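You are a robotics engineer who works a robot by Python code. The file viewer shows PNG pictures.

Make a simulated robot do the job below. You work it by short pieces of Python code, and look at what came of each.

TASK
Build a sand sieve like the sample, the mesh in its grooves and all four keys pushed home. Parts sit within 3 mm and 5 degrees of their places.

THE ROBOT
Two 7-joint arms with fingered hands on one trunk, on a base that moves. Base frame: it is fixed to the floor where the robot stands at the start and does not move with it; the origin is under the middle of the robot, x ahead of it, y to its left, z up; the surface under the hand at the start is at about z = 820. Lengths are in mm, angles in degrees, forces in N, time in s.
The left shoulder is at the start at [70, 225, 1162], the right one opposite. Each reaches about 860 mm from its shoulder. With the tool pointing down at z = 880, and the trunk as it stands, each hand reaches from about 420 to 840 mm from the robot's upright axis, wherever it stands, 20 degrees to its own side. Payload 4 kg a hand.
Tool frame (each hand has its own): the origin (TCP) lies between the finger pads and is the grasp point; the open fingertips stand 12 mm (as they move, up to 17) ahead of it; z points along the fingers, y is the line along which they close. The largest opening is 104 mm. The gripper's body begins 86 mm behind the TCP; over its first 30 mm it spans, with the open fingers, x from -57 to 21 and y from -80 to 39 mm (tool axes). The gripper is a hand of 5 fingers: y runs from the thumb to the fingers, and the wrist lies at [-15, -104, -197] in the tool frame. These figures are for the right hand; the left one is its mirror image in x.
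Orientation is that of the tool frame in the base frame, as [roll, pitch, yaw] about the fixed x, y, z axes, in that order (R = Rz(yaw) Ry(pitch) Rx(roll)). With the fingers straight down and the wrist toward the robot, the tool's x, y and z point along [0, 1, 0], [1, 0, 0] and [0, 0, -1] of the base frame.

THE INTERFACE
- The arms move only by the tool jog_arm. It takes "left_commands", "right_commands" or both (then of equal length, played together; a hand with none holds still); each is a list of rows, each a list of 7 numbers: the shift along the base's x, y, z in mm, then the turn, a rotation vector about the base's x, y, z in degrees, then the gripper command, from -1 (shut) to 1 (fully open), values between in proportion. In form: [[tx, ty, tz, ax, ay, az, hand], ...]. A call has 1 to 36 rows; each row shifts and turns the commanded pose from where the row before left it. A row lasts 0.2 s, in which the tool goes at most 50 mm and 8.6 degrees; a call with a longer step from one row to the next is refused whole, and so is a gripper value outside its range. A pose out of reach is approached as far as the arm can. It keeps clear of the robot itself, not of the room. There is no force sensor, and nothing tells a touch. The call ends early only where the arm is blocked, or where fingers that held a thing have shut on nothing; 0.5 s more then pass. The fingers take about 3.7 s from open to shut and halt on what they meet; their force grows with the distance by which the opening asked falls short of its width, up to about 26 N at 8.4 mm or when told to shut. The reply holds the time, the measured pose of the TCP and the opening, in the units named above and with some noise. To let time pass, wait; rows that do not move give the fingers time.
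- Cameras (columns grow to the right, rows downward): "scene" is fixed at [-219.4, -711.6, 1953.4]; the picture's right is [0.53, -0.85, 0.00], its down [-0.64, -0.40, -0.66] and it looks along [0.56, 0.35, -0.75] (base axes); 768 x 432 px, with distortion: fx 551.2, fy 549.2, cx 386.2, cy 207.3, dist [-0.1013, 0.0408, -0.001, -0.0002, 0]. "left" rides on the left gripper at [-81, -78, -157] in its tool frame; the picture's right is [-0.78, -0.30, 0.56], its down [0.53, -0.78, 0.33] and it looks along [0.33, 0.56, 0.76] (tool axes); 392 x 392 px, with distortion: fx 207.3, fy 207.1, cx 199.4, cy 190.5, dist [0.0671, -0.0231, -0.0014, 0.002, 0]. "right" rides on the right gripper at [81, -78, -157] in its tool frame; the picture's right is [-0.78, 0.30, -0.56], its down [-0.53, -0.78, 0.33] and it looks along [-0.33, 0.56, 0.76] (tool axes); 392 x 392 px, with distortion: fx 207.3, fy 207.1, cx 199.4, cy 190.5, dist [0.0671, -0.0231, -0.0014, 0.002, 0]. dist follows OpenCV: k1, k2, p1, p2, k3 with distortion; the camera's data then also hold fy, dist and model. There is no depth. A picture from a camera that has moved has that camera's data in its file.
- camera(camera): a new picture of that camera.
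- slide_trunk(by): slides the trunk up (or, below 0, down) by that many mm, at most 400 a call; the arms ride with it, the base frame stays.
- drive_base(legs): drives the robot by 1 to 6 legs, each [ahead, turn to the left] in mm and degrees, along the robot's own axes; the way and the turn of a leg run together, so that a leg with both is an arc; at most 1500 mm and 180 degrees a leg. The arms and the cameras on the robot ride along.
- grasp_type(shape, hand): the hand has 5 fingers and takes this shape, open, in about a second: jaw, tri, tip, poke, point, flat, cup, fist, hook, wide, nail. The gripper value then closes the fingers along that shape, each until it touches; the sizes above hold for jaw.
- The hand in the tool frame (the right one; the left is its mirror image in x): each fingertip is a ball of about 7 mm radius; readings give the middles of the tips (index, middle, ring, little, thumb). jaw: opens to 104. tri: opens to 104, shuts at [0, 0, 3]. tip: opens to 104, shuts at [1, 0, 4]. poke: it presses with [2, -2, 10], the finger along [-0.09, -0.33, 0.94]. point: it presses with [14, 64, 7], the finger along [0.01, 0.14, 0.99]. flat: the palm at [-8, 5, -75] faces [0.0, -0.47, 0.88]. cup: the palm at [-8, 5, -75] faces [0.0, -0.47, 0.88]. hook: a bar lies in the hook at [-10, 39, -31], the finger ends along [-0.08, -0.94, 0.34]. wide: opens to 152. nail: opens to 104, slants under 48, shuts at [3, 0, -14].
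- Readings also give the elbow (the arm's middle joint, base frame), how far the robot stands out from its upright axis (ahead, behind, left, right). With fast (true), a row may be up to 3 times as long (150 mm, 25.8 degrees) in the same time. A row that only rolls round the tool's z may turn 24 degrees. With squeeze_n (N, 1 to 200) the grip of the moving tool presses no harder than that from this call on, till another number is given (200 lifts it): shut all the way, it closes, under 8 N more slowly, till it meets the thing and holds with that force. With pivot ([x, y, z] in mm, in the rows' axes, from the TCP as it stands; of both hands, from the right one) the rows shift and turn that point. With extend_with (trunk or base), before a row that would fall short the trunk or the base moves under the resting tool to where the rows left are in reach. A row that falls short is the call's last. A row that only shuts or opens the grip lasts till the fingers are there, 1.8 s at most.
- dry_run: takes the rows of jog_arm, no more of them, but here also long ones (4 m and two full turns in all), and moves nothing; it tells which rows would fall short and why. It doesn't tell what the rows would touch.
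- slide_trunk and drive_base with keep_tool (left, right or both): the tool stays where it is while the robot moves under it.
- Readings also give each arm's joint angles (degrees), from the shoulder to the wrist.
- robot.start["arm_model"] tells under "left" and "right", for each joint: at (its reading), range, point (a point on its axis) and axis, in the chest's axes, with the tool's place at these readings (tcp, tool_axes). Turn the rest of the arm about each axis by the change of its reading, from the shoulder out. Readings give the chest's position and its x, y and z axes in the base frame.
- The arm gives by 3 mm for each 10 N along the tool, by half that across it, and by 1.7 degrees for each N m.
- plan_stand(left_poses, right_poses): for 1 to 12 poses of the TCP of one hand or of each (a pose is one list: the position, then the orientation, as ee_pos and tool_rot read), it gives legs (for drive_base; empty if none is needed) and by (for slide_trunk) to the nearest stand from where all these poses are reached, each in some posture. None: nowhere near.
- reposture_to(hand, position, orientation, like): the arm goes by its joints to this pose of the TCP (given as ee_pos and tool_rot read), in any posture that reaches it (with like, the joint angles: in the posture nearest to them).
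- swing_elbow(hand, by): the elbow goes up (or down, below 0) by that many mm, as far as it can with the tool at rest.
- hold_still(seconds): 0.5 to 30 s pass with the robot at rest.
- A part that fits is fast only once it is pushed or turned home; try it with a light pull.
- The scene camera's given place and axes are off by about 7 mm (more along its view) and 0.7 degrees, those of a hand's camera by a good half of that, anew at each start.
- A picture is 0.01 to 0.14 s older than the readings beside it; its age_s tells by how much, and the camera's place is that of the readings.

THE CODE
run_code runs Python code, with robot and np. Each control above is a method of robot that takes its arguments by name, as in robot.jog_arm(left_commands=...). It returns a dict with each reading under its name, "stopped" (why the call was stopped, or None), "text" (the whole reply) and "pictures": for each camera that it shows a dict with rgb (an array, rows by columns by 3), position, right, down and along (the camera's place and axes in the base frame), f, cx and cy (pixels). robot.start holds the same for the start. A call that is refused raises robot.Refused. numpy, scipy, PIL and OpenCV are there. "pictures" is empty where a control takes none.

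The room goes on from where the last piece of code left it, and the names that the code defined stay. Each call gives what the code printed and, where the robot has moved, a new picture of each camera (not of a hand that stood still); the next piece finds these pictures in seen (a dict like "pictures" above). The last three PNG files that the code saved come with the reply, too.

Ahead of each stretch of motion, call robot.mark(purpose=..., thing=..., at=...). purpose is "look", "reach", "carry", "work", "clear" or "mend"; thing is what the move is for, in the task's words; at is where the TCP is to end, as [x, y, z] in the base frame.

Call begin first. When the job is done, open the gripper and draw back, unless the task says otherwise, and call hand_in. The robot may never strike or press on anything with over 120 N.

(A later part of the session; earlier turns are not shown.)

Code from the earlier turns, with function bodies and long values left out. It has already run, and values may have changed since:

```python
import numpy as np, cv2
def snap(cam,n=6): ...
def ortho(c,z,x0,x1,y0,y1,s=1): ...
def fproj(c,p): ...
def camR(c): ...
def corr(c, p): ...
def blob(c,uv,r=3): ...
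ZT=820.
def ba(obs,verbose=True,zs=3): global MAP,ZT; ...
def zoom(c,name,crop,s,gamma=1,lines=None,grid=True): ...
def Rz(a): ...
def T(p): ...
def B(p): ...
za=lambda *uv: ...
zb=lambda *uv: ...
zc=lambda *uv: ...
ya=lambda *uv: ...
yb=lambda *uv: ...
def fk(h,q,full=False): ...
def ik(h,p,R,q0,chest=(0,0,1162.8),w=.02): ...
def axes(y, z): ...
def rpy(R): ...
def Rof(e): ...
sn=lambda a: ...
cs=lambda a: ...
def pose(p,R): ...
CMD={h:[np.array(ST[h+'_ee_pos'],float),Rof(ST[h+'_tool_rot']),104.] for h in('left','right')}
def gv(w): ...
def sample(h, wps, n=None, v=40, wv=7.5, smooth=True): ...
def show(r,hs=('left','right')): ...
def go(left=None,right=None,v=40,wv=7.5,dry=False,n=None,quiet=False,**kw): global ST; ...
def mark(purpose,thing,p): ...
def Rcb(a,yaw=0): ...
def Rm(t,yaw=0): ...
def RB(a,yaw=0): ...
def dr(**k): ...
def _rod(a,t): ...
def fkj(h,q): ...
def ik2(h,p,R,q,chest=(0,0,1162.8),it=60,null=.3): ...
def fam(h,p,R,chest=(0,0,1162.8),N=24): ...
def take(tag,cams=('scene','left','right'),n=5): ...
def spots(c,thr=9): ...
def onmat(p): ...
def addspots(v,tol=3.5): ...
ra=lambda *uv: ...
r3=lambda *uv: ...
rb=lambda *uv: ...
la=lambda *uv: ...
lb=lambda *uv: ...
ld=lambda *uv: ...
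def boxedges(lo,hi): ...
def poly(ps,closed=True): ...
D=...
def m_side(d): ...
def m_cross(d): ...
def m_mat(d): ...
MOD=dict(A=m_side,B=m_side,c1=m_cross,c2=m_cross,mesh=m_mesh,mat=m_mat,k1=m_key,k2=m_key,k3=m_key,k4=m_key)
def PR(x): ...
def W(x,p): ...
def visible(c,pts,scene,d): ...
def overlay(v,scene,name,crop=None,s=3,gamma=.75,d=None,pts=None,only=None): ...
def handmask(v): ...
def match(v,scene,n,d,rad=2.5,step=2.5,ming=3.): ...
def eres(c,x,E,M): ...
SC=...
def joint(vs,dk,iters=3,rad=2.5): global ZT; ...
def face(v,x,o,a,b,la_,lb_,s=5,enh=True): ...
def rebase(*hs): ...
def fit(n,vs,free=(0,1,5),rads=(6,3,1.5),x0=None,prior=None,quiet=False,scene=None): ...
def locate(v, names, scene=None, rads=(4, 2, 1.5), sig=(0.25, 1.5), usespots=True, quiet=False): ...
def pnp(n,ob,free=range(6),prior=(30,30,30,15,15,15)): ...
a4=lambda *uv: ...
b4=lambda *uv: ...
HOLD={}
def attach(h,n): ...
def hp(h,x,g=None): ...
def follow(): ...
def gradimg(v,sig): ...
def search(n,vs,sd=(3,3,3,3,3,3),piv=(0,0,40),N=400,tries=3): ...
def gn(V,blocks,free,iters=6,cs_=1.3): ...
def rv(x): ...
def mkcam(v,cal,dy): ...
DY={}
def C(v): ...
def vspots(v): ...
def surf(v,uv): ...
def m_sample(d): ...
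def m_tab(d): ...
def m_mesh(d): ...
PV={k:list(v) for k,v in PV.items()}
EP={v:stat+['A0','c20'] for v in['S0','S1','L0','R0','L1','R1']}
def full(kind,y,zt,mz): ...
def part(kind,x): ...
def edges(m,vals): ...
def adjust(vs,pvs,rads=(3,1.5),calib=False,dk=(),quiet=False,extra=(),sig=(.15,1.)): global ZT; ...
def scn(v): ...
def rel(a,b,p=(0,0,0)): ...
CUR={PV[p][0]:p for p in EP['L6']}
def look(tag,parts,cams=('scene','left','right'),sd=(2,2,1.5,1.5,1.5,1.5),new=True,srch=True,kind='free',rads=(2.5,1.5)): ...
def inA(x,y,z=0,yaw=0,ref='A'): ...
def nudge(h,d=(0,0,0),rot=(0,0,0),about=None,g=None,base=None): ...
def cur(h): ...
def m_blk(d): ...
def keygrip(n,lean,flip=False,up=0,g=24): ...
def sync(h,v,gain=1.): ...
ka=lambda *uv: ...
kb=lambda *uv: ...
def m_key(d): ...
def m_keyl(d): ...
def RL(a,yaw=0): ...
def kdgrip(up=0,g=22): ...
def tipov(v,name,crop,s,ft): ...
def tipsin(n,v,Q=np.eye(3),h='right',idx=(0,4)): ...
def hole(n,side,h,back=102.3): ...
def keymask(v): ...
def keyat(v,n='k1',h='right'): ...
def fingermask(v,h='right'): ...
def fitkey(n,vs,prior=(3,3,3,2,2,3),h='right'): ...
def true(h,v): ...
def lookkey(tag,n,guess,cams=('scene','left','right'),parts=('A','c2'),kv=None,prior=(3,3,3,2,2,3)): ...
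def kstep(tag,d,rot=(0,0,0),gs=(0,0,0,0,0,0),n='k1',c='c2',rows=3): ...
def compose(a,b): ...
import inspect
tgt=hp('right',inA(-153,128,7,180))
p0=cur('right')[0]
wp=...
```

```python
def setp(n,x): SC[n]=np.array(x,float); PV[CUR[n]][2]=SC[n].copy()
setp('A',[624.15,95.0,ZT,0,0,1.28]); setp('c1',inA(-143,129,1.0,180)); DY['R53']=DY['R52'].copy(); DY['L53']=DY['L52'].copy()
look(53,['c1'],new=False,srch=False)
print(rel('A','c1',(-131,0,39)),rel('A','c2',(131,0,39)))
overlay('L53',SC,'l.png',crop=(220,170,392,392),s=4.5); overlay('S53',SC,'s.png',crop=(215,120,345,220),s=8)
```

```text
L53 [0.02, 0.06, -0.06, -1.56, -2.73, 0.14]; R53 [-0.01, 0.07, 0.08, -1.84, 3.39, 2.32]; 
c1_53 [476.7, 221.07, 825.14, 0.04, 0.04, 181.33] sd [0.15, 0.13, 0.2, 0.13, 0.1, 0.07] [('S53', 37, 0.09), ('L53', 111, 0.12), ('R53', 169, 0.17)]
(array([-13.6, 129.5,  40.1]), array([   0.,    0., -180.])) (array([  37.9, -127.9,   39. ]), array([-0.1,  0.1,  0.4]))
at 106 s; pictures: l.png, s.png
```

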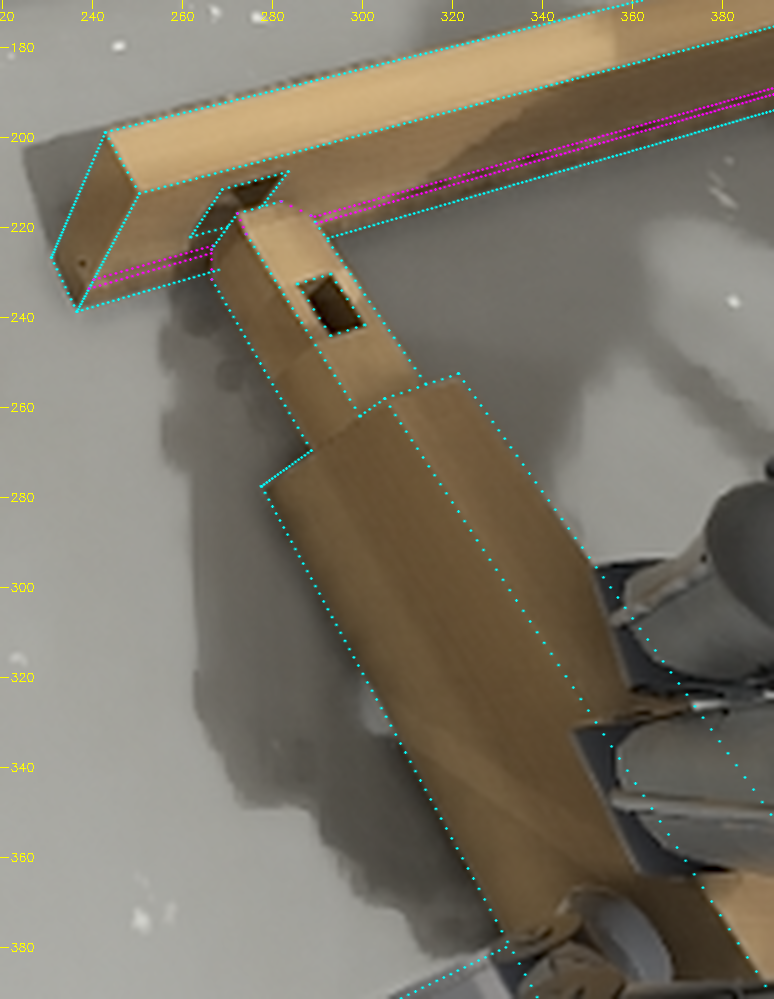

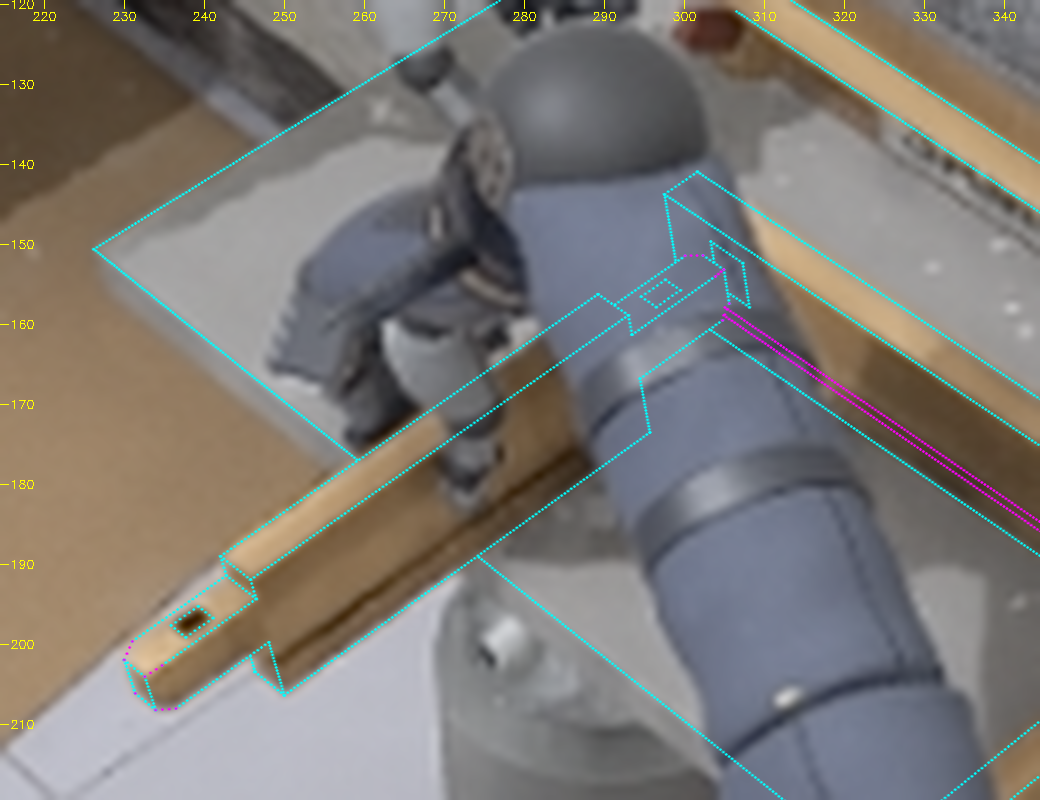

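```python
mark('work','second cross bar into the long side',hp('right',inA(-93,128,0,180))[0])
go(right=[hp('right',inA(-139,127.7,.7,180),0),hp('right',inA(-103,127.9,.6,180),0)],v=7)
look(54,['A','c1'],srch=False)
print(rel('A','c1',(-131,0,39)),rel('A','c2',(131,0,39)))
overlay('L54',SC,'l.png',crop=(220,170,392,392),s=4.5)
```

```text
left T [614.9 308.4 874.8] err [ 2.9  0.4 -0.2] rot [-0.3  0.2 -0. ] w 25.1 q [60, 42, -64, 68, -77, 44, -172]
right T [518.2 219.5 864.6] err [-2.1  4.1 -0.5] rot [-0.6 -0.4 -0. ] w 11.1 q [55, 1, -51, 72, 60, -77, -29]
t 107.1 chest [1.5, 0.3, 1163.5] stopped None
L54 [-0.29, -0.11, -0.3, -0.8, -0.77, -0.59]; R54 [-0.08, 0.07, -0.02, 0.25, 1.91, 1.49]; 
A_54 [624.76, 97.41, 822.62, 0.85, 0.41, 1.73] sd [0.46, 0.49, 0.67, 0.34, 0.32, 0.2] [('S54', 59, 0.14), ('L54', 74, 0.14), ('R54', 18, 0.23)]
c1_54 [517.99, 220.9, 824.65, -0.29, -0.73, -178.07] sd [0.25, 0.25, 0.31, 0.17, 0.17, 0.1] [('S54', 35, 0.14), ('L54', 67, 0.22), ('R54', 87, 0.11)]
(array([ 28.2, 127.5,  37.7]), array([   0.6,   -0.3, -179.8])) (array([  35.9, -129.9,   42.7]), array([-0.9, -0.3, -0. ]))
at 107 s; pictures: scene, right, l.png
```

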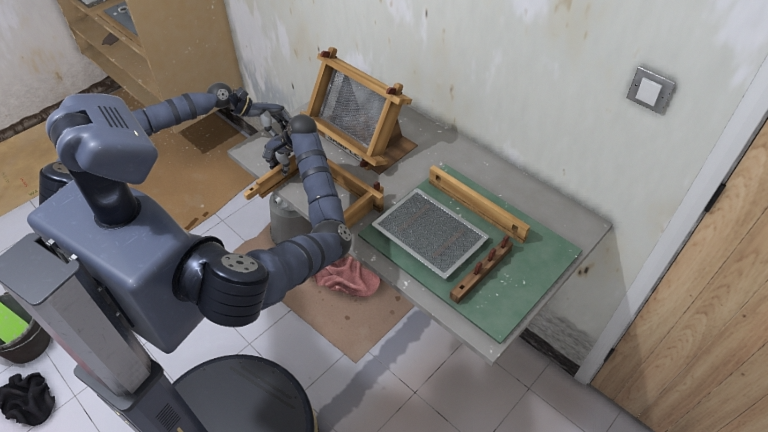

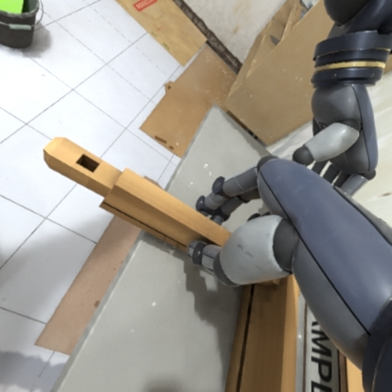

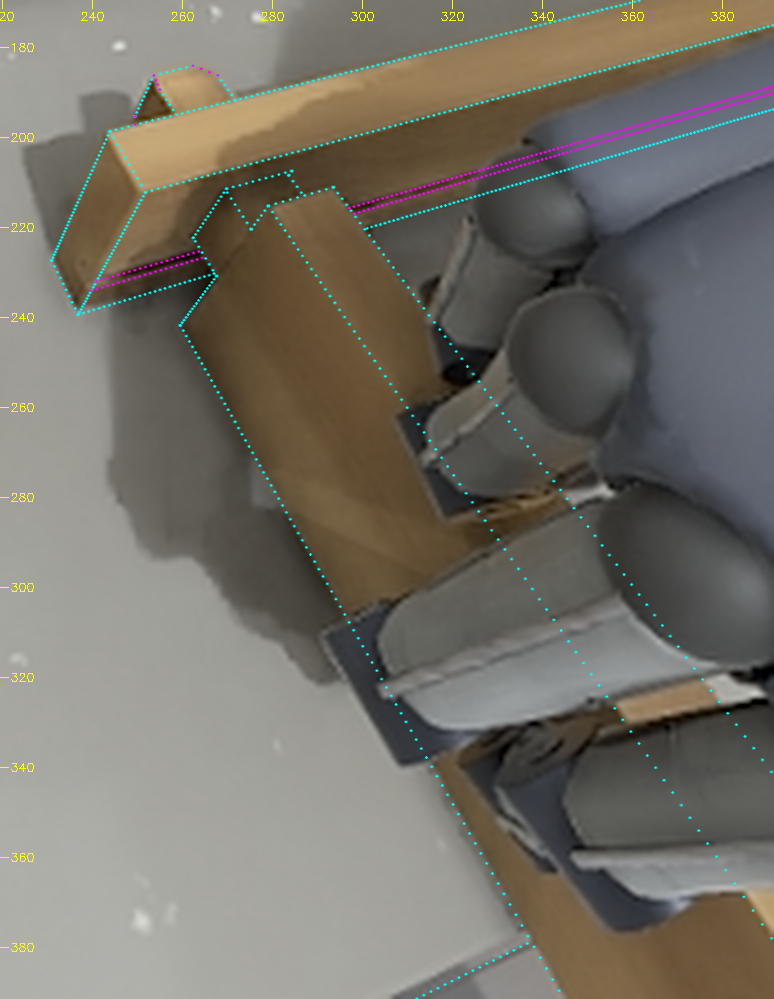

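```python
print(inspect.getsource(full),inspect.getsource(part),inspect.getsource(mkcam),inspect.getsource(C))
go(right=[nudge('right',(11.2,0.25,-.7),g=0)],n=3)
take(55); follow()
zoom(C('L55'),'l.png',(220,160,330,270),8,.7)
```

```text
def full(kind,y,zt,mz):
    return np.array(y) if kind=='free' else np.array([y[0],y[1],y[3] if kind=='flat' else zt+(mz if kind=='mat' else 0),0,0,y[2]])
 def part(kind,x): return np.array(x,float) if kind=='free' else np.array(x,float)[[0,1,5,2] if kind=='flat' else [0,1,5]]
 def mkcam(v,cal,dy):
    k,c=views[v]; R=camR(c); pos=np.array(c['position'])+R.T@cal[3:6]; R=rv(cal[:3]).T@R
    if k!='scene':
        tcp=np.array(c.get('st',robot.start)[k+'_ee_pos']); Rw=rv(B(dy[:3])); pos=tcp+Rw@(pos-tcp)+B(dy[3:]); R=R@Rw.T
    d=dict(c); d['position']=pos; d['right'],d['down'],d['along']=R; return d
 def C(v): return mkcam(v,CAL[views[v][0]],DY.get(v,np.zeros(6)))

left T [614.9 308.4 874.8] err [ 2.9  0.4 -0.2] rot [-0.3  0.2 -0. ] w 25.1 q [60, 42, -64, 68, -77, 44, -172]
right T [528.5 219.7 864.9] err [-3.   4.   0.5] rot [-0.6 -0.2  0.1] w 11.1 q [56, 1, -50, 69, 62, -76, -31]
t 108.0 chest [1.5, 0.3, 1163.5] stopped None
at 108 s; pictures: scene, right, l.png
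```

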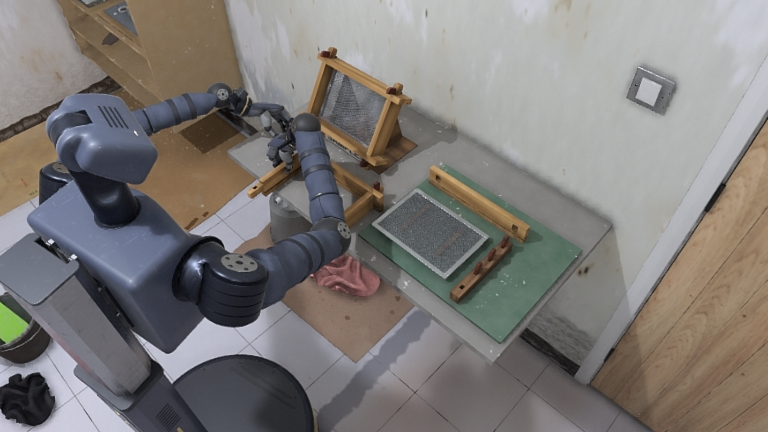

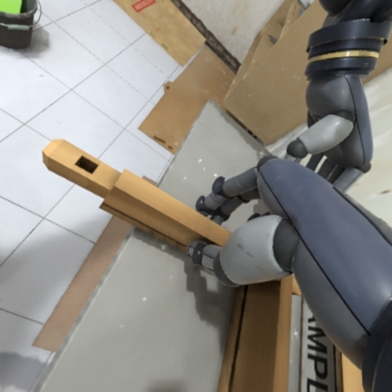

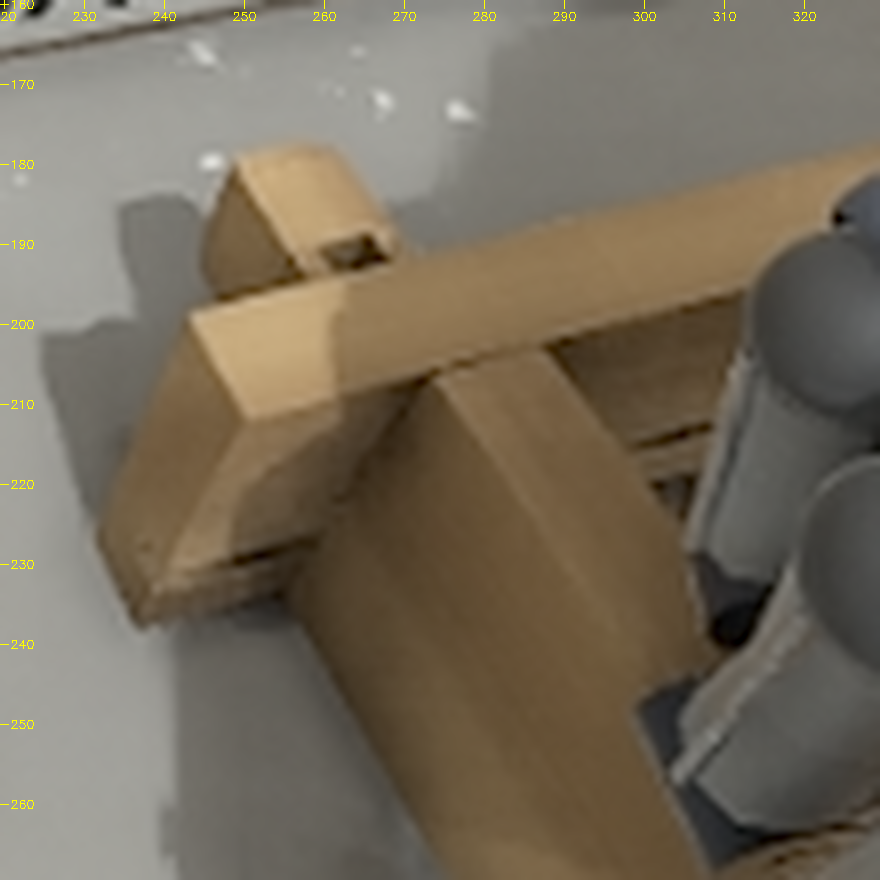

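```python
setp('A',[624.15,95.0,ZT,0,0,1.28]); setp('c1',inA(-93.3,128,0.2,180)); DY['R55']=DY['R54'].copy(); DY['L55']=DY['L53'].copy()
look(55,['A','c1','c2'],new=False,srch=False,kind={'A':'tab','c2':'tab'})
print(rel('A','c1',(-131,0,39)),rel('A','c2',(131,0,39)),rel('A','c1',(131,0,39))[0],rel('A','c2',(-131,0,39))[0])
overlay('L55',SC,'l.png',crop=(220,160,330,270),s=8)
```

```text
L55 [0.01, 0.06, -0.06, -1.5, -2.7, 0.12]; R55 [0.25, -0.15, 0.22, -1.56, 1.19, -0.12]; 
A_55 [624.43, 95.14, 824.11, 0.0, 0.0, 1.2] sd [0.17, 0.21, 0.08] [('S55', 53, 0.2), ('L55', 57, 0.15), ('R55', 33, 0.17)]
c1_55 [528.08, 219.03, 824.99, 0.15, -1.42, 181.55] sd [0.19, 0.16, 0.21, 0.19, 0.14, 0.09] [('S55', 40, 0.34), ('L55', 61, 0.36), ('R55', 91, 0.5)]
c2_55 [532.62, -37.35, 824.11, 0.0, 0.0, 2.81] sd [1.88, 0.62, 0.75] [('S55', 26, 0.14)]
(array([ 38.2, 126.8,  36.6]), array([   0.2,   -1.4, -179.6])) (array([  36.4, -126.9,   39. ]), array([0. , 0. , 1.6])) [-223.7  125.2   43.1] [-225.5 -134.2   39. ]
at 108 s; pictures: l.png
```

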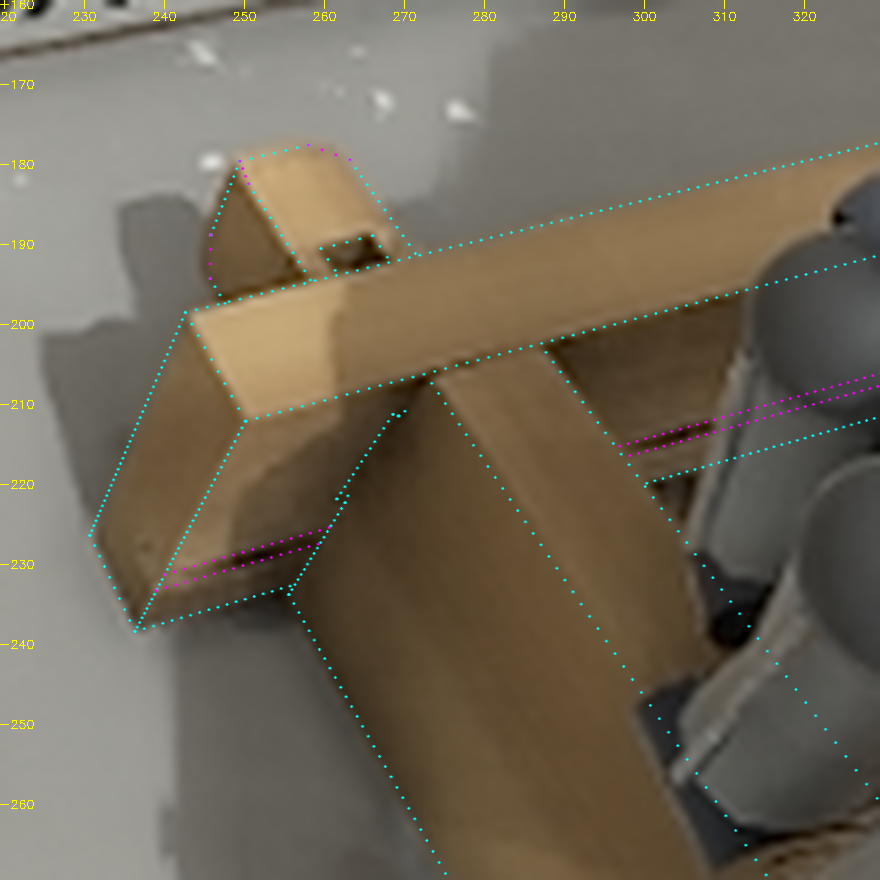

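```python
mark('clear','second cross bar',cur('right')[0]+[0,0,60])
go(right=[(None,None,34)],n=1); HOLD.pop('right')
setp('A',[624.3,95.0,ZT,0,0,1.2]); setp('c1',inA(-93.1,128,0,180)); setp('c2',[533.86,-35.9,ZT,0,0,1.68])
take(56); DY['R56']=DY['R54'].copy(); DY['L56']=DY['L55'].copy()
look(56,['A','c1'],new=False,srch=False,kind='tab')
print(rel('A','c1',(-131,0,39)),rel('A','c2',(131,0,39)),rel('A','c1',(131,0,39))[0],rel('A','c2',(-131,0,39))[0]); print(tipsin('c1','R56',idx=(0,1,4)))
overlay('R56',SC,'r.png',s=2.5)
```

```text
left T [614.7 308.3 874.9] err [ 2.7  0.3 -0.1] rot [-0.3  0.2 -0. ] w 25.1 q [60, 42, -64, 68, -77, 44, -172]
right T [528.4 219.5 865.4] err [-3.   3.9  1. ] rot [-0.4 -0.2 -0. ] w 32.4 q [56, 1, -50, 69, 62, -76, -31]
t 109.7 chest [1.3, 0.3, 1163.5] stopped None
L56 [0.02, 0.09, -0.05, -1.5, -2.74, 0.28]; R56 [0.19, -0.25, 0.2, -1.57, 1.07, 0.25]; 
A_56 [624.3, 95.09, 824.11, 0.0, 0.0, 1.15] sd [0.17, 0.21, 0.08] [('S56', 54, 0.21), ('L56', 56, 0.15), ('R56', 28, 0.12)]
c1_56 [528.65, 219.83, 824.11, 0.0, 0.0, 181.61] sd [0.16, 0.13, 0.09] [('S56', 38, 0.38), ('L56', 56, 0.41), ('R56', 76, 0.3)]
(array([ 37.9, 127.7,  39. ]), array([   0. ,    0. , -179.5])) (array([  37.9, -127.9,   39. ]), array([0. , 0. , 0.5])) [-224.1  125.6   39. ] [-224.  -130.4   39. ]
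[[  9.5 -24.4  37.2]
 [ -7.5 -25.2  36.3]
 [  0.6  24.4  38. ]]
at 110 s; pictures: scene, right, r.png
```

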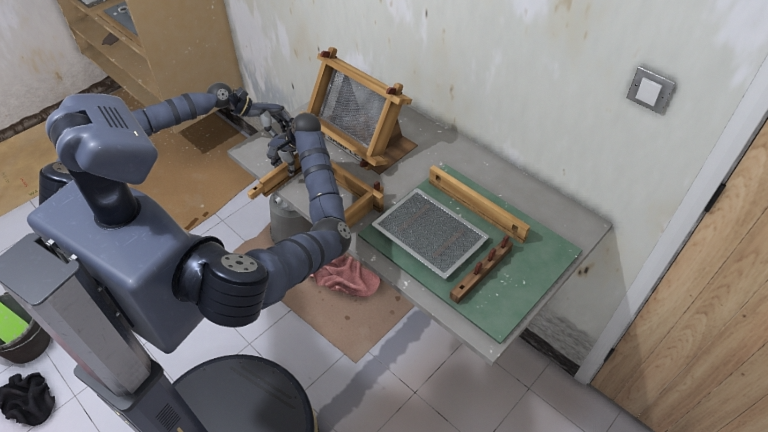

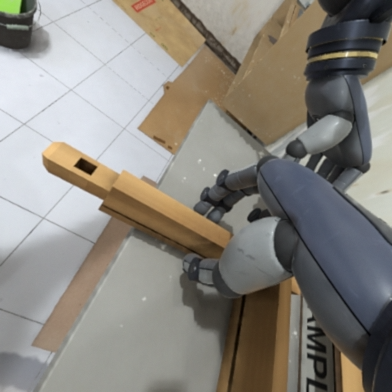

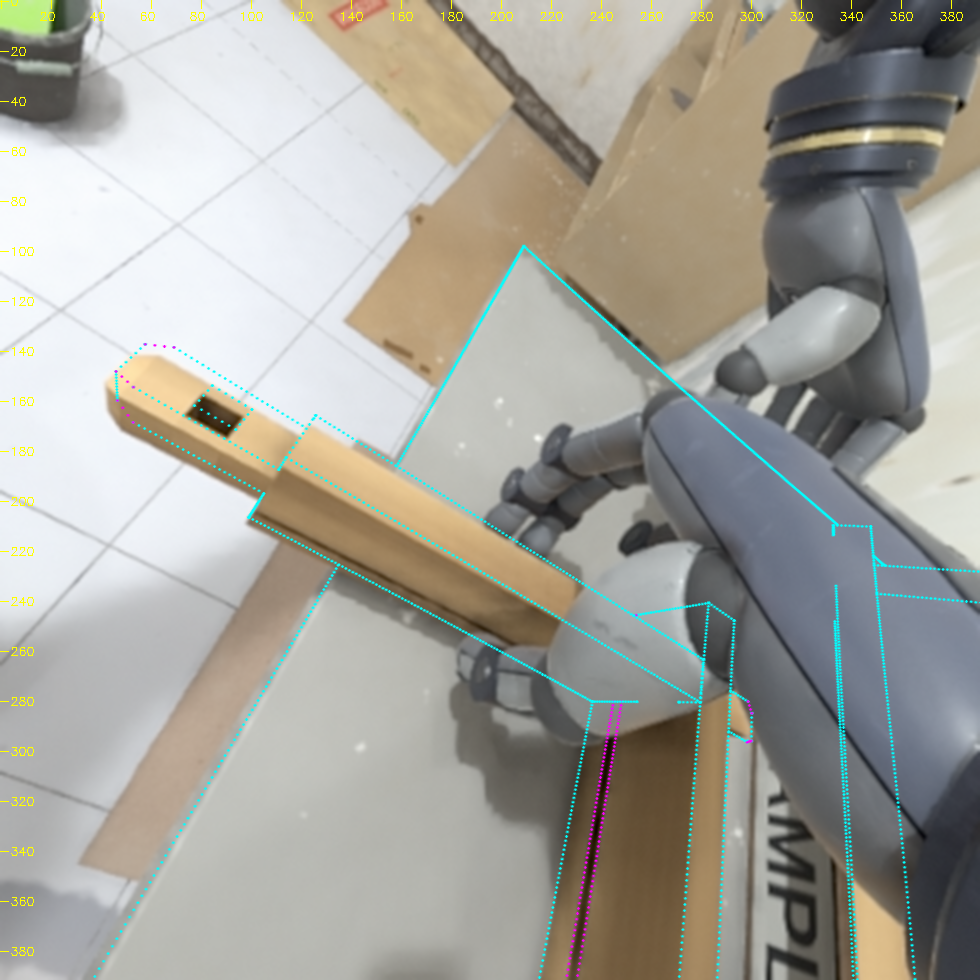

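```python
setp('c1',inA(-93.1,125.2,0,181.6)); DY['R56']=DY['R54'].copy()
for v in ('S56','L56','R56'): EP[v]=list(CUR.values())
adjust(['S56','L56','R56'],[CUR['c1'],CUR['A']],(3,2,1.5)); SC.update(scn('S56'))
print(rel('A','c1',(-131,0,39)),rel('A','c2',(131,0,39)),rel('A','c1',(131,0,39))[0],rel('A','c2',(-131,0,39))[0]); print(tipsin('c1','R56',idx=(0,1,4)))
overlay('R56',SC,'r.png',s=2.5)
```

```text
L56 [0.0, 0.0, -0.06, -1.53, -2.66, -0.04]; R56 [0.13, -0.02, 0.01, -1.54, 0.95, 0.57]; 
c1_56 [528.53, 218.8, 824.11, 0.0, 0.0, 182.75] sd [0.14, 0.1, 0.06] [('S56', 37, 0.14), ('L56', 63, 0.14), ('R56', 170, 0.21)]
A_56 [624.19, 95.32, 824.11, 0.0, 0.0, 1.17] sd [0.16, 0.2, 0.08] [('S56', 55, 0.22), ('L56', 57, 0.15), ('R56', 29, 0.18)]
(array([ 37.8, 129. ,  39. ]), array([   0. ,    0. , -178.4])) (array([  38. , -128.2,   39. ]), array([0. , 0. , 0.5])) [-224.1  121.8   39. ] [-224.  -130.5   39. ]
[[  8.7 -25.5  37.6]
 [ -8.3 -25.9  36.5]
 [  1.   23.5  38.3]]
at 110 s; pictures: r.png
```

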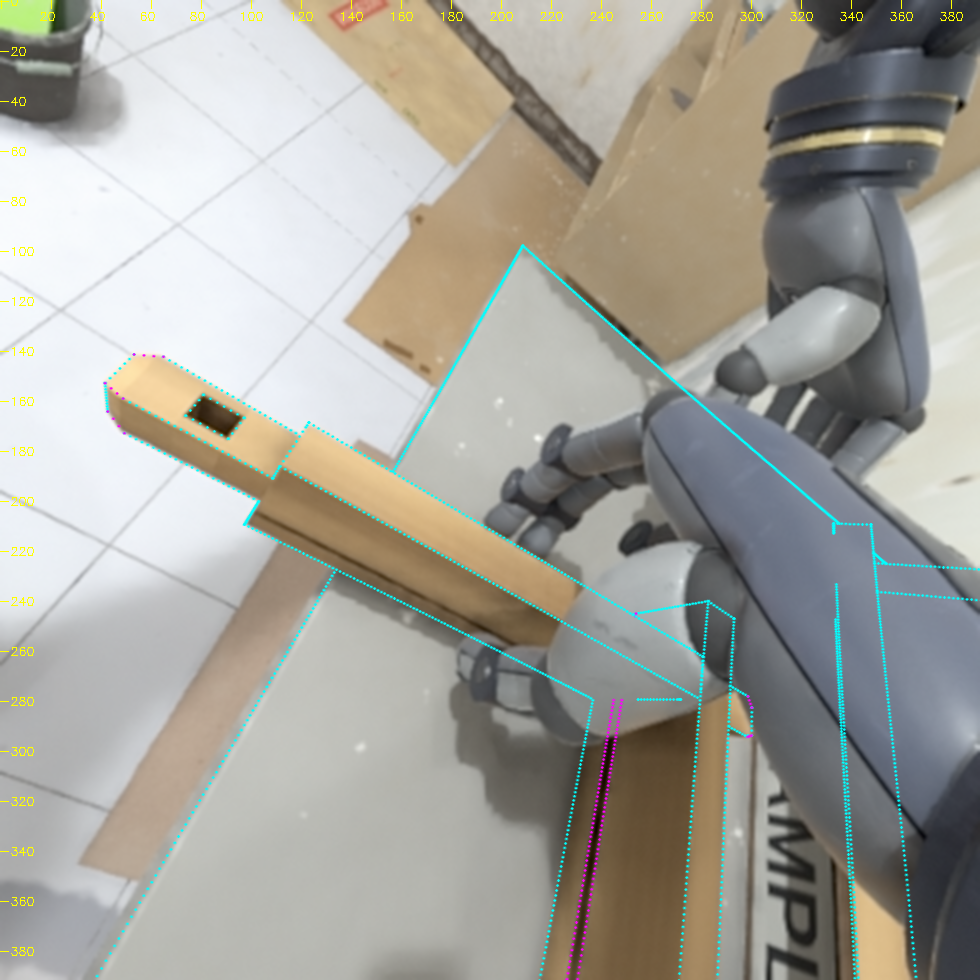

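```python
w1=nudge('right',(-50,5,-6)); w2=nudge('right',(-50,14.3,-6))
mark('work','square up the second cross bar',w2[0])
go(right=[w1,w2],v=12)
take(57); DY['R57']=DY['R56'].copy(); DY['L57']=DY['L56'].copy()
def bestyaw(tag,n,side,ys,cams=('S','L','R')):
    res=[]
    for y in ys:
        x=np.array(inA(-93,side*128-93*sn(y),0,y+(180 if side>0 else 0))); sc=dict(SC); sc[n]=x; tot=0
        for k in cams:
            v=k+str(tag); M=match(v,sc,n,D,1.5)
            if M is not None: tot+=np.exp(-eres(C(v),x,MOD[n](D)[0],M)**2/.5).sum()
        res.append((round(float(tot)),float(y),x))
    print([(a,b) for a,b,_ in res]); return max(res,key=lambda r:r[0])[2]
look(57,[],new=False,srch=False)
setp('c1',bestyaw(57,'c1',1,np.arange(-1.5,2,.25)))
look(57,['A','c1'],new=False,srch=False,kind={'A':'tab'})
print(rel('A','c1',(-131,0,39)),rel('A','c1',(131,0,39))[0],rel('A','c2',(-131,0,39))[0]); print(tipsin('c1','R57',idx=(0,1,4)))
overlay('R57',SC,'r.png',s=2.5)
```

```text
left T [614.8 308.6 874.8] err [ 2.8  0.6 -0.2] rot [-0.3  0.2 -0. ] w 25.1 q [60, 42, -64, 68, -77, 44, -172]
right T [479.9 233.4 859.3] err [-1.5  3.4  0.9] rot [-0.5 -0.2 -0. ] w 32.6 q [52, 0, -53, 78, 57, -77, -23]
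t 111.1 chest [-0.8, 0.9, 1162.3] stopped None
L57 [0.02, 0.1, -0.06, -1.55, -2.88, 0.34]; R57 [-0.21, 0.12, -0.32, -1.33, 1.76, 0.32]; 
[(126, -1.5), (116, -1.25), (115, -1.0), (137, -0.75), (132, -0.5), (121, -0.25), (111, 0.0), (110, 0.25), (111, 0.5), (97, 0.75), (91, 1.0), (91, 1.25), (95, 1.5), (100, 1.75)]
L57 [0.01, 0.08, -0.06, -1.55, -2.87, 0.34]; R57 [-0.01, 0.0, -0.03, -1.7, 0.29, 0.4]; 
A_57 [624.37, 94.92, 824.11, 0.0, 0.0, 1.21] sd [0.12, 0.18, 0.07] [('S57', 78, 0.09), ('L57', 91, 0.15), ('R57', 23, 0.16)]
c1_57 [527.73, 222.9, 824.79, 0.67, 0.03, 180.04] sd [0.19, 0.15, 0.2, 0.14, 0.12, 0.08] [('S57', 20, 0.06), ('L57', 86, 0.18), ('R57', 166, 0.13)]
(array([ 37.1, 127.8,  39.8]), array([  0.7,   0. , 178.8])) [-224.9  133.1   39.6] [-224.3 -129.9   39. ]
[[ 59.1 -35.7  32.5]
 [ 42.2 -36.9  31.4]
 [ 50.1  13.8  33.4]]
at 111 s; pictures: scene, right, r.png
```

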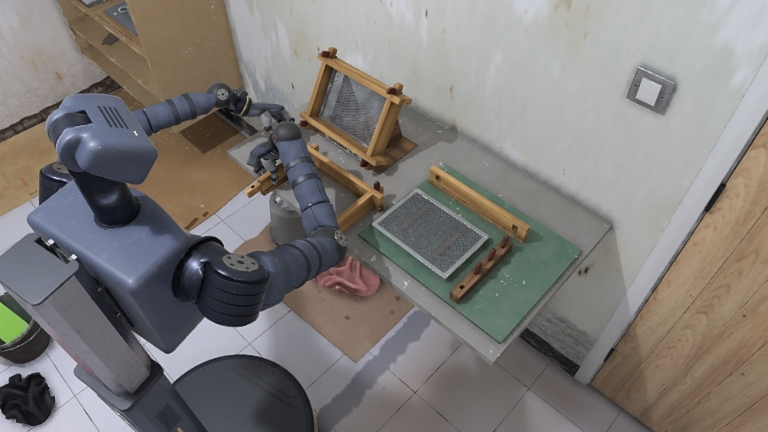

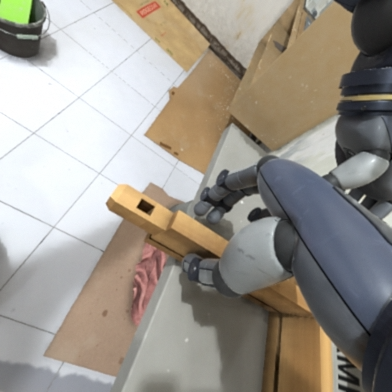

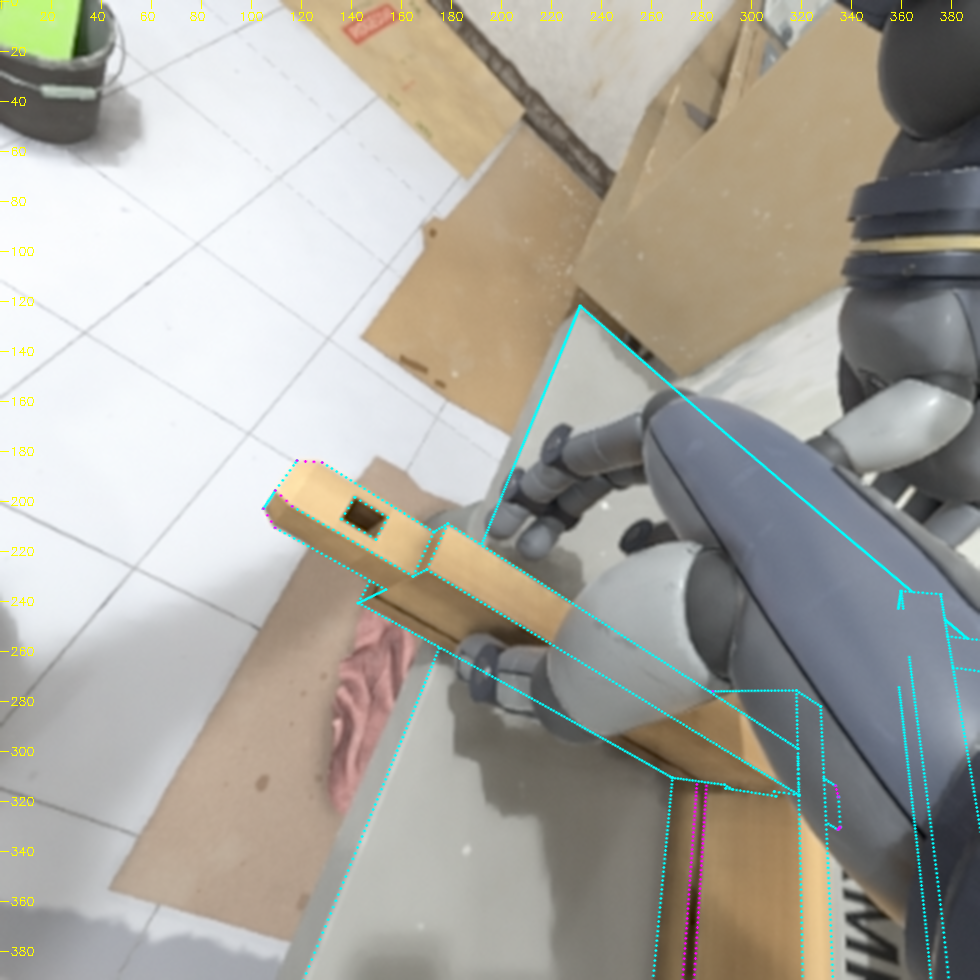

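```python
w1=nudge('right',(0,-9,8)); w2=nudge('right',(5,-12,55)); 
mark('clear','second cross bar',w2[0]+[15,-60,30])
go(right=[w1,w2,(w2[0]+[15,-60,30],None,None)],v=30,quiet=True)
ST=robot.grasp_type(shape='tip',hand='right'); CMD['right'][2]=ST['right_width']
kg=keygrip('k2',10)
mark('reach','key 2',kg[0])
go(right=[([590,-280,955],kg[1],30),keygrip('k2',10,up=32,g=24)],squeeze_n=5)
look(58,['k2','c1','c2','A'],srch=False,kind={'A':'tab','c1':'tab','c2':'tab'})
print(rel('A','c1',(-131,0,39)),rel('A','c2',(131,0,39)),rel('A','c1',(131,0,39))[0],rel('A','c2',(-131,0,39))[0]); print(tipsin('k2','R58'),true('right','R58')[0],cur('right')[0])
overlay('R58',SC,'r.png',s=2.5)
```

```text
left T [613.7 308.1 874.9] err [ 1.7  0.1 -0.1] rot [-0.3  0.1 -0.1] w 25.1 q [60, 42, -64, 68, -77, 44, -172]
right T [ 624.  -387.9  924. ] err [0.4 1.7 2.3] rot [-0.3 -0.2 -0.2] w 24.4 q [43, 59, -14, 63, 92, -97, -90]
t 117.0 chest [-0.0, -0.2, 1162.7] stopped None
L58 [-0.48, -0.15, -0.41, -1.02, 0.18, -0.58]; R58 [0.11, 0.04, 0.02, -0.92, 1.24, -0.48]; 
k2_58 [613.86, -390.52, 869.64, -0.2, 1.44, -0.1] sd [2.77, 1.94, 4.3, 1.99, 2.85, 1.7] [('R58', 25, 0.07)]
c1_58 [527.9, 223.2, 824.11, 0.0, 0.0, 179.81] sd [0.4, 0.21, 0.15] [('S58', 69, 0.13), ('L58', 39, 0.35), ('R58', 18, 0.11)]
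c2_58 [534.59, -36.24, 824.11, 0.0, 0.0, 1.38] sd [0.41, 0.19, 0.18] [('S58', 72, 0.12), ('R58', 96, 0.08)]
A_58 [623.98, 93.64, 824.11, 0.0, 0.0, 1.17] sd [0.1, 0.43, 0.06] [('S58', 110, 0.09), ('L58', 71, 0.1), ('R58', 74, 0.12)]
(array([ 37.6, 128.4,  39. ]), array([  0. ,   0. , 178.6])) (array([  39. , -127.6,   39. ]), array([0. , 0. , 0.2])) [-224.4  134.6   39. ] [-223.  -128.5   39. ]
[[  9.3  20.9  49.7]
 [ 10.  -16.   50.7]] [ 624.  -387.   923.3] [ 623.6 -389.6  921.7]
at 117 s; pictures: scene, right, r.png
```

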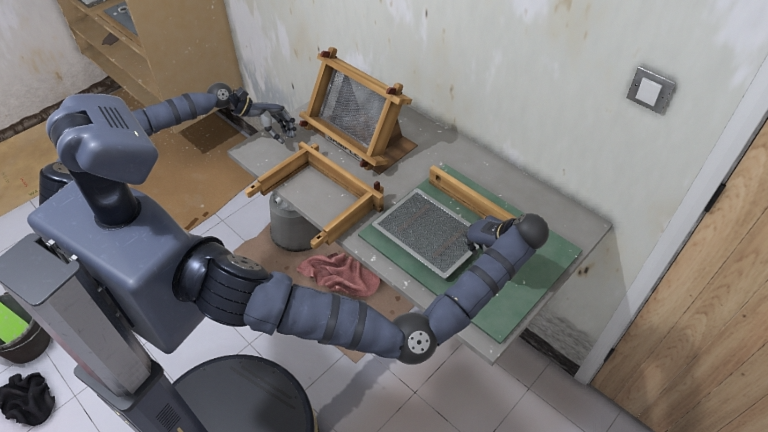

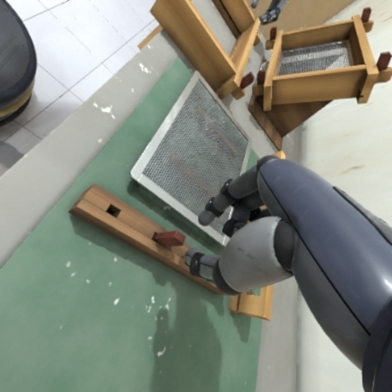

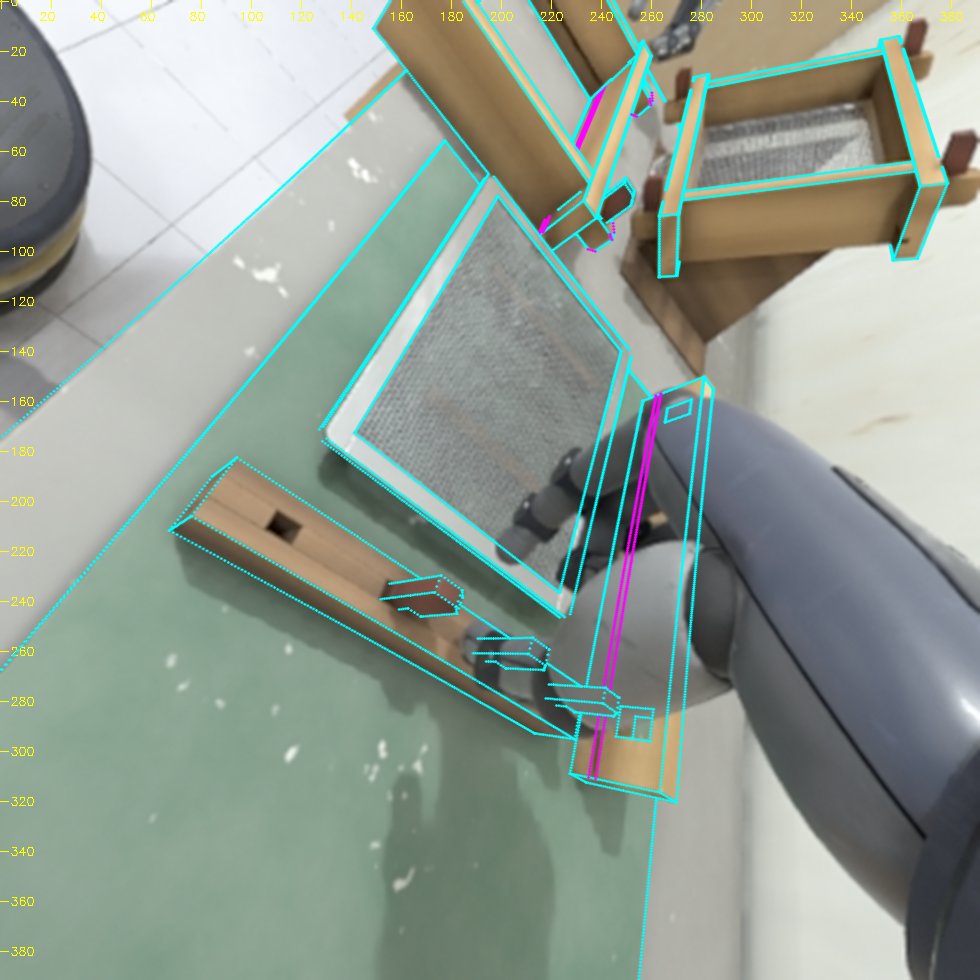

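```python
setp('k2',[614.8,-389.5,868.8,0.2,1.6,-0.2]); setp('A',[624.2,94.8,ZT,0,0,1.19])
sync('right','R58')
go(right=[keygrip('k2',10,up=14,g=17),keygrip('k2',10,up=0,g=14)],v=10)
look(59,[],cams=('scene','right'),srch=False)
print(tipsin('k2','R59'),true('right','R59')[0],cur('right')[0])
overlay('R59',SC,'r.png',crop=(140,190,240,290),s=8,only=['k2','blk'])
```

```text
left T [613.6 308.3 874.9] err [ 1.6  0.3 -0.1] rot [-0.3  0.2 -0. ] w 25.1 q [60, 42, -64, 68, -77, 44, -172]
right T [ 622.7 -388.7  888.3] err [-0.8  0.9 -1.4] rot [-0.2  0.1 -0.2] w 15.3 q [39, 58, -14, 62, 91, -94, -93]
t 118.2 chest [-0.1, -0.1, 1162.7] stopped None
R59 [0.09, 0.08, 0.06, -1.34, 0.74, 0.56]; 
[[  6.4  12.   17. ]
 [  5.4 -10.1  17.2]] [ 621.2 -387.6  888.3] [ 623.6 -389.6  889.7]
at 118 s; pictures: scene, right, r.png
```

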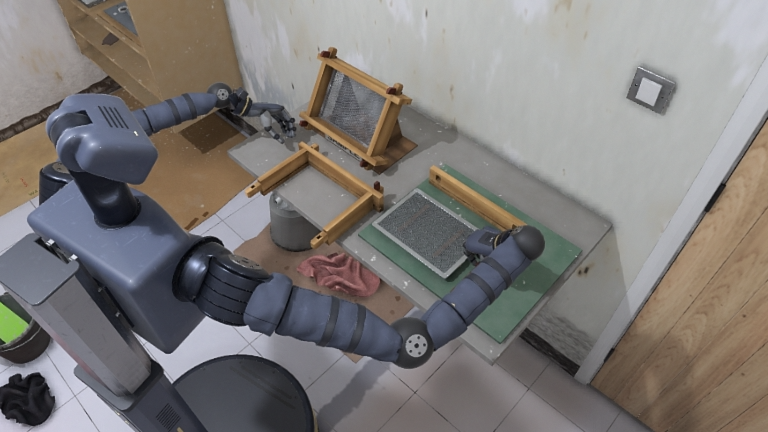

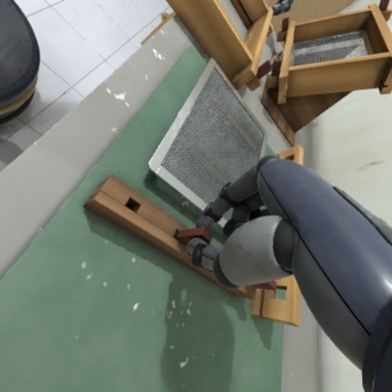

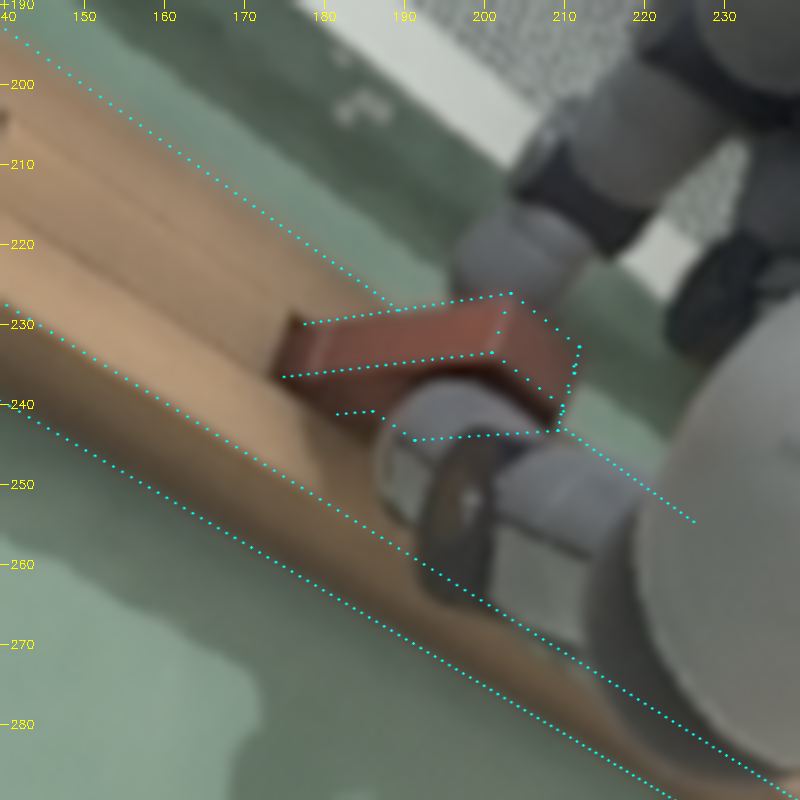

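```python
go(right=[nudge('right',(2.2,-.8,0))],n=1,quiet=True)
go(right=[(None,None,0)],n=1,squeeze_n=5)
print(ST['right_fingertips'])
lookkey(60,'k2',SC['k2'].copy(),cams=('scene','right'),parts=(),kv=['R60'],prior=(1,.5,.5,1.5,1.5,3))
print(tipsin('k2','R60'),true('right','R60')[0],cur('right')[0])
overlay('R60',SC,'r.png',crop=(140,190,240,290),s=8,only=['k2','blk'])
```

```text
left T [613.5 308.4 874.9] err [ 1.5  0.4 -0.1] rot [-0.3  0.2 -0. ] w 25.1 q [60, 42, -64, 68, -77, 44, -172]
right T [ 625.2 -389.   888.7] err [-0.5  1.4 -1. ] rot [-0.2  0.1 -0.2] w 5.3 q [40, 57, -14, 60, 91, -94, -93]
t 120.0 chest [-0.1, -0.0, 1162.7] stopped None
[[0.8, 9.8, 4.0], [-8.9, -4.1, -51.0], [-25.6, -7.3, -58.4], [-36.2, -7.8, -64.7], [0.9, -8.8, 2.7]]
R60 [-0.03, 0.09, 0.04, -0.86, 0.84, 0.58]; 
k2 [614.78, -389.32, 868.89, 0.21, 2.11, 0.92] sd [0.55, 0.4, 0.5, 0.86, 1.38, 2.35] {'R60': (19, 0.08)}
[[ 9.3 10.6 15.7]
 [ 8.6 -8.  17.1]] [ 624.6 -388.5  888.4] [ 625.8 -390.4  889.7]
at 120 s; pictures: scene, right, r.png
```

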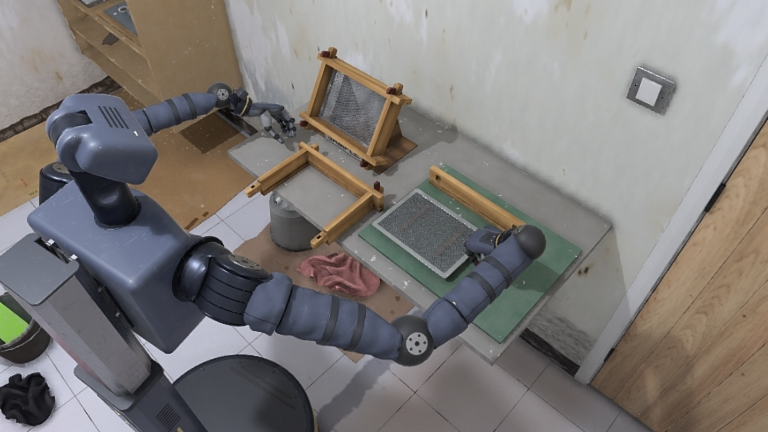

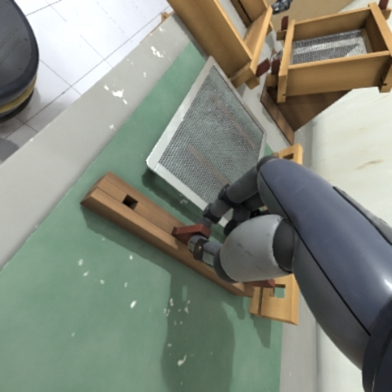

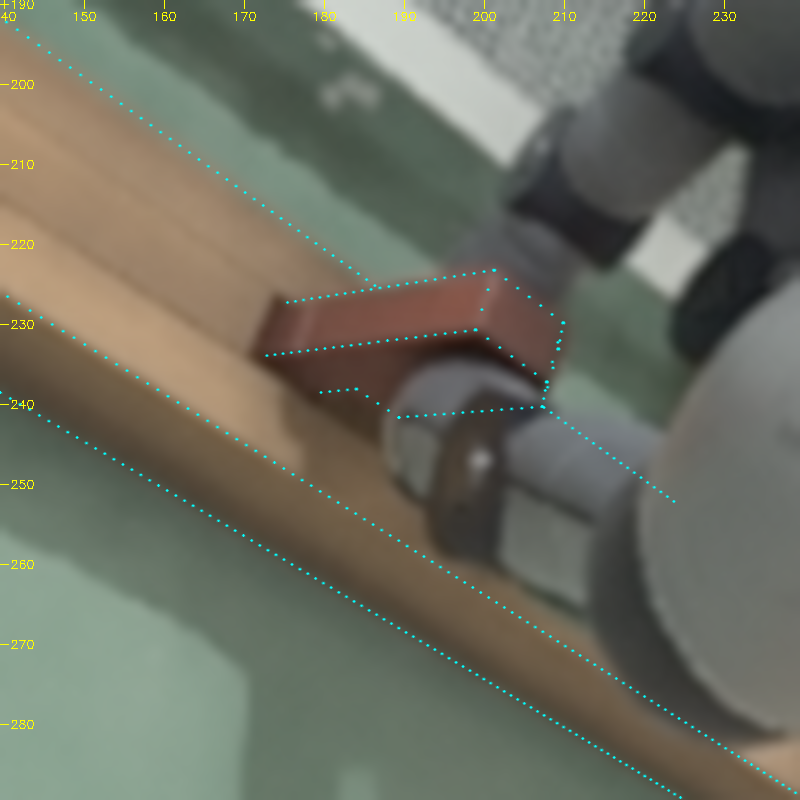

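```python
sync('right','R60'); attach('right','k2')
mark('carry','key 2',hp('right',hole('c1',-1,0))[0])
go(right=[nudge('right',(0.5,0,44),g=0)],v=8); follow()
lookkey(61,'k2',SC['k2'].copy(),cams=('scene','right'),parts=(),kv=['R61'],prior=(2,1,1,3,3,3))
print(tipsin('k2','R61'),true('right','R61')[0],cur('right')[0],ST['right_fingertips'])
overlay('R61',SC,'r.png',crop=(140,190,240,290),s=8,only=['k2','blk'])
```

```text
left T [613.4 308.3 875. ] err [1.4 0.3 0. ] rot [-0.3  0.1 -0.1] w 25.1 q [60, 42, -64, 68, -77, 44, -172]
right T [ 625.4 -386.9  932.2] err [ 0.3  1.6 -0.2] rot [-0.  -0.1 -0.1] w 5.2 q [44, 59, -14, 62, 91, -98, -89]
t 121.6 chest [-0.3, -0.0, 1162.7] stopped None
R61 [0.09, 0.2, 0.13, -1.83, 1.65, -2.12]; 
k2 [613.93, -389.02, 912.95, -2.45, 1.75, 0.99] sd [0.86, 0.64, 0.94, 1.2, 1.59, 1.59] {'R61': (34, 0.11)}
[[10.5  9.9 15.9]
 [ 9.9 -6.5 17.3]] [ 624.4 -386.8  931.9] [ 625.1 -388.5  932.4] [[0.3, 8.6, 3.8], [-7.6, -3.2, -56.7], [-24.5, -5.4, -64.3], [-35.5, -6.1, -68.7], [0.1, -7.7, 1.7]]
at 122 s; pictures: scene, right, r.png
```

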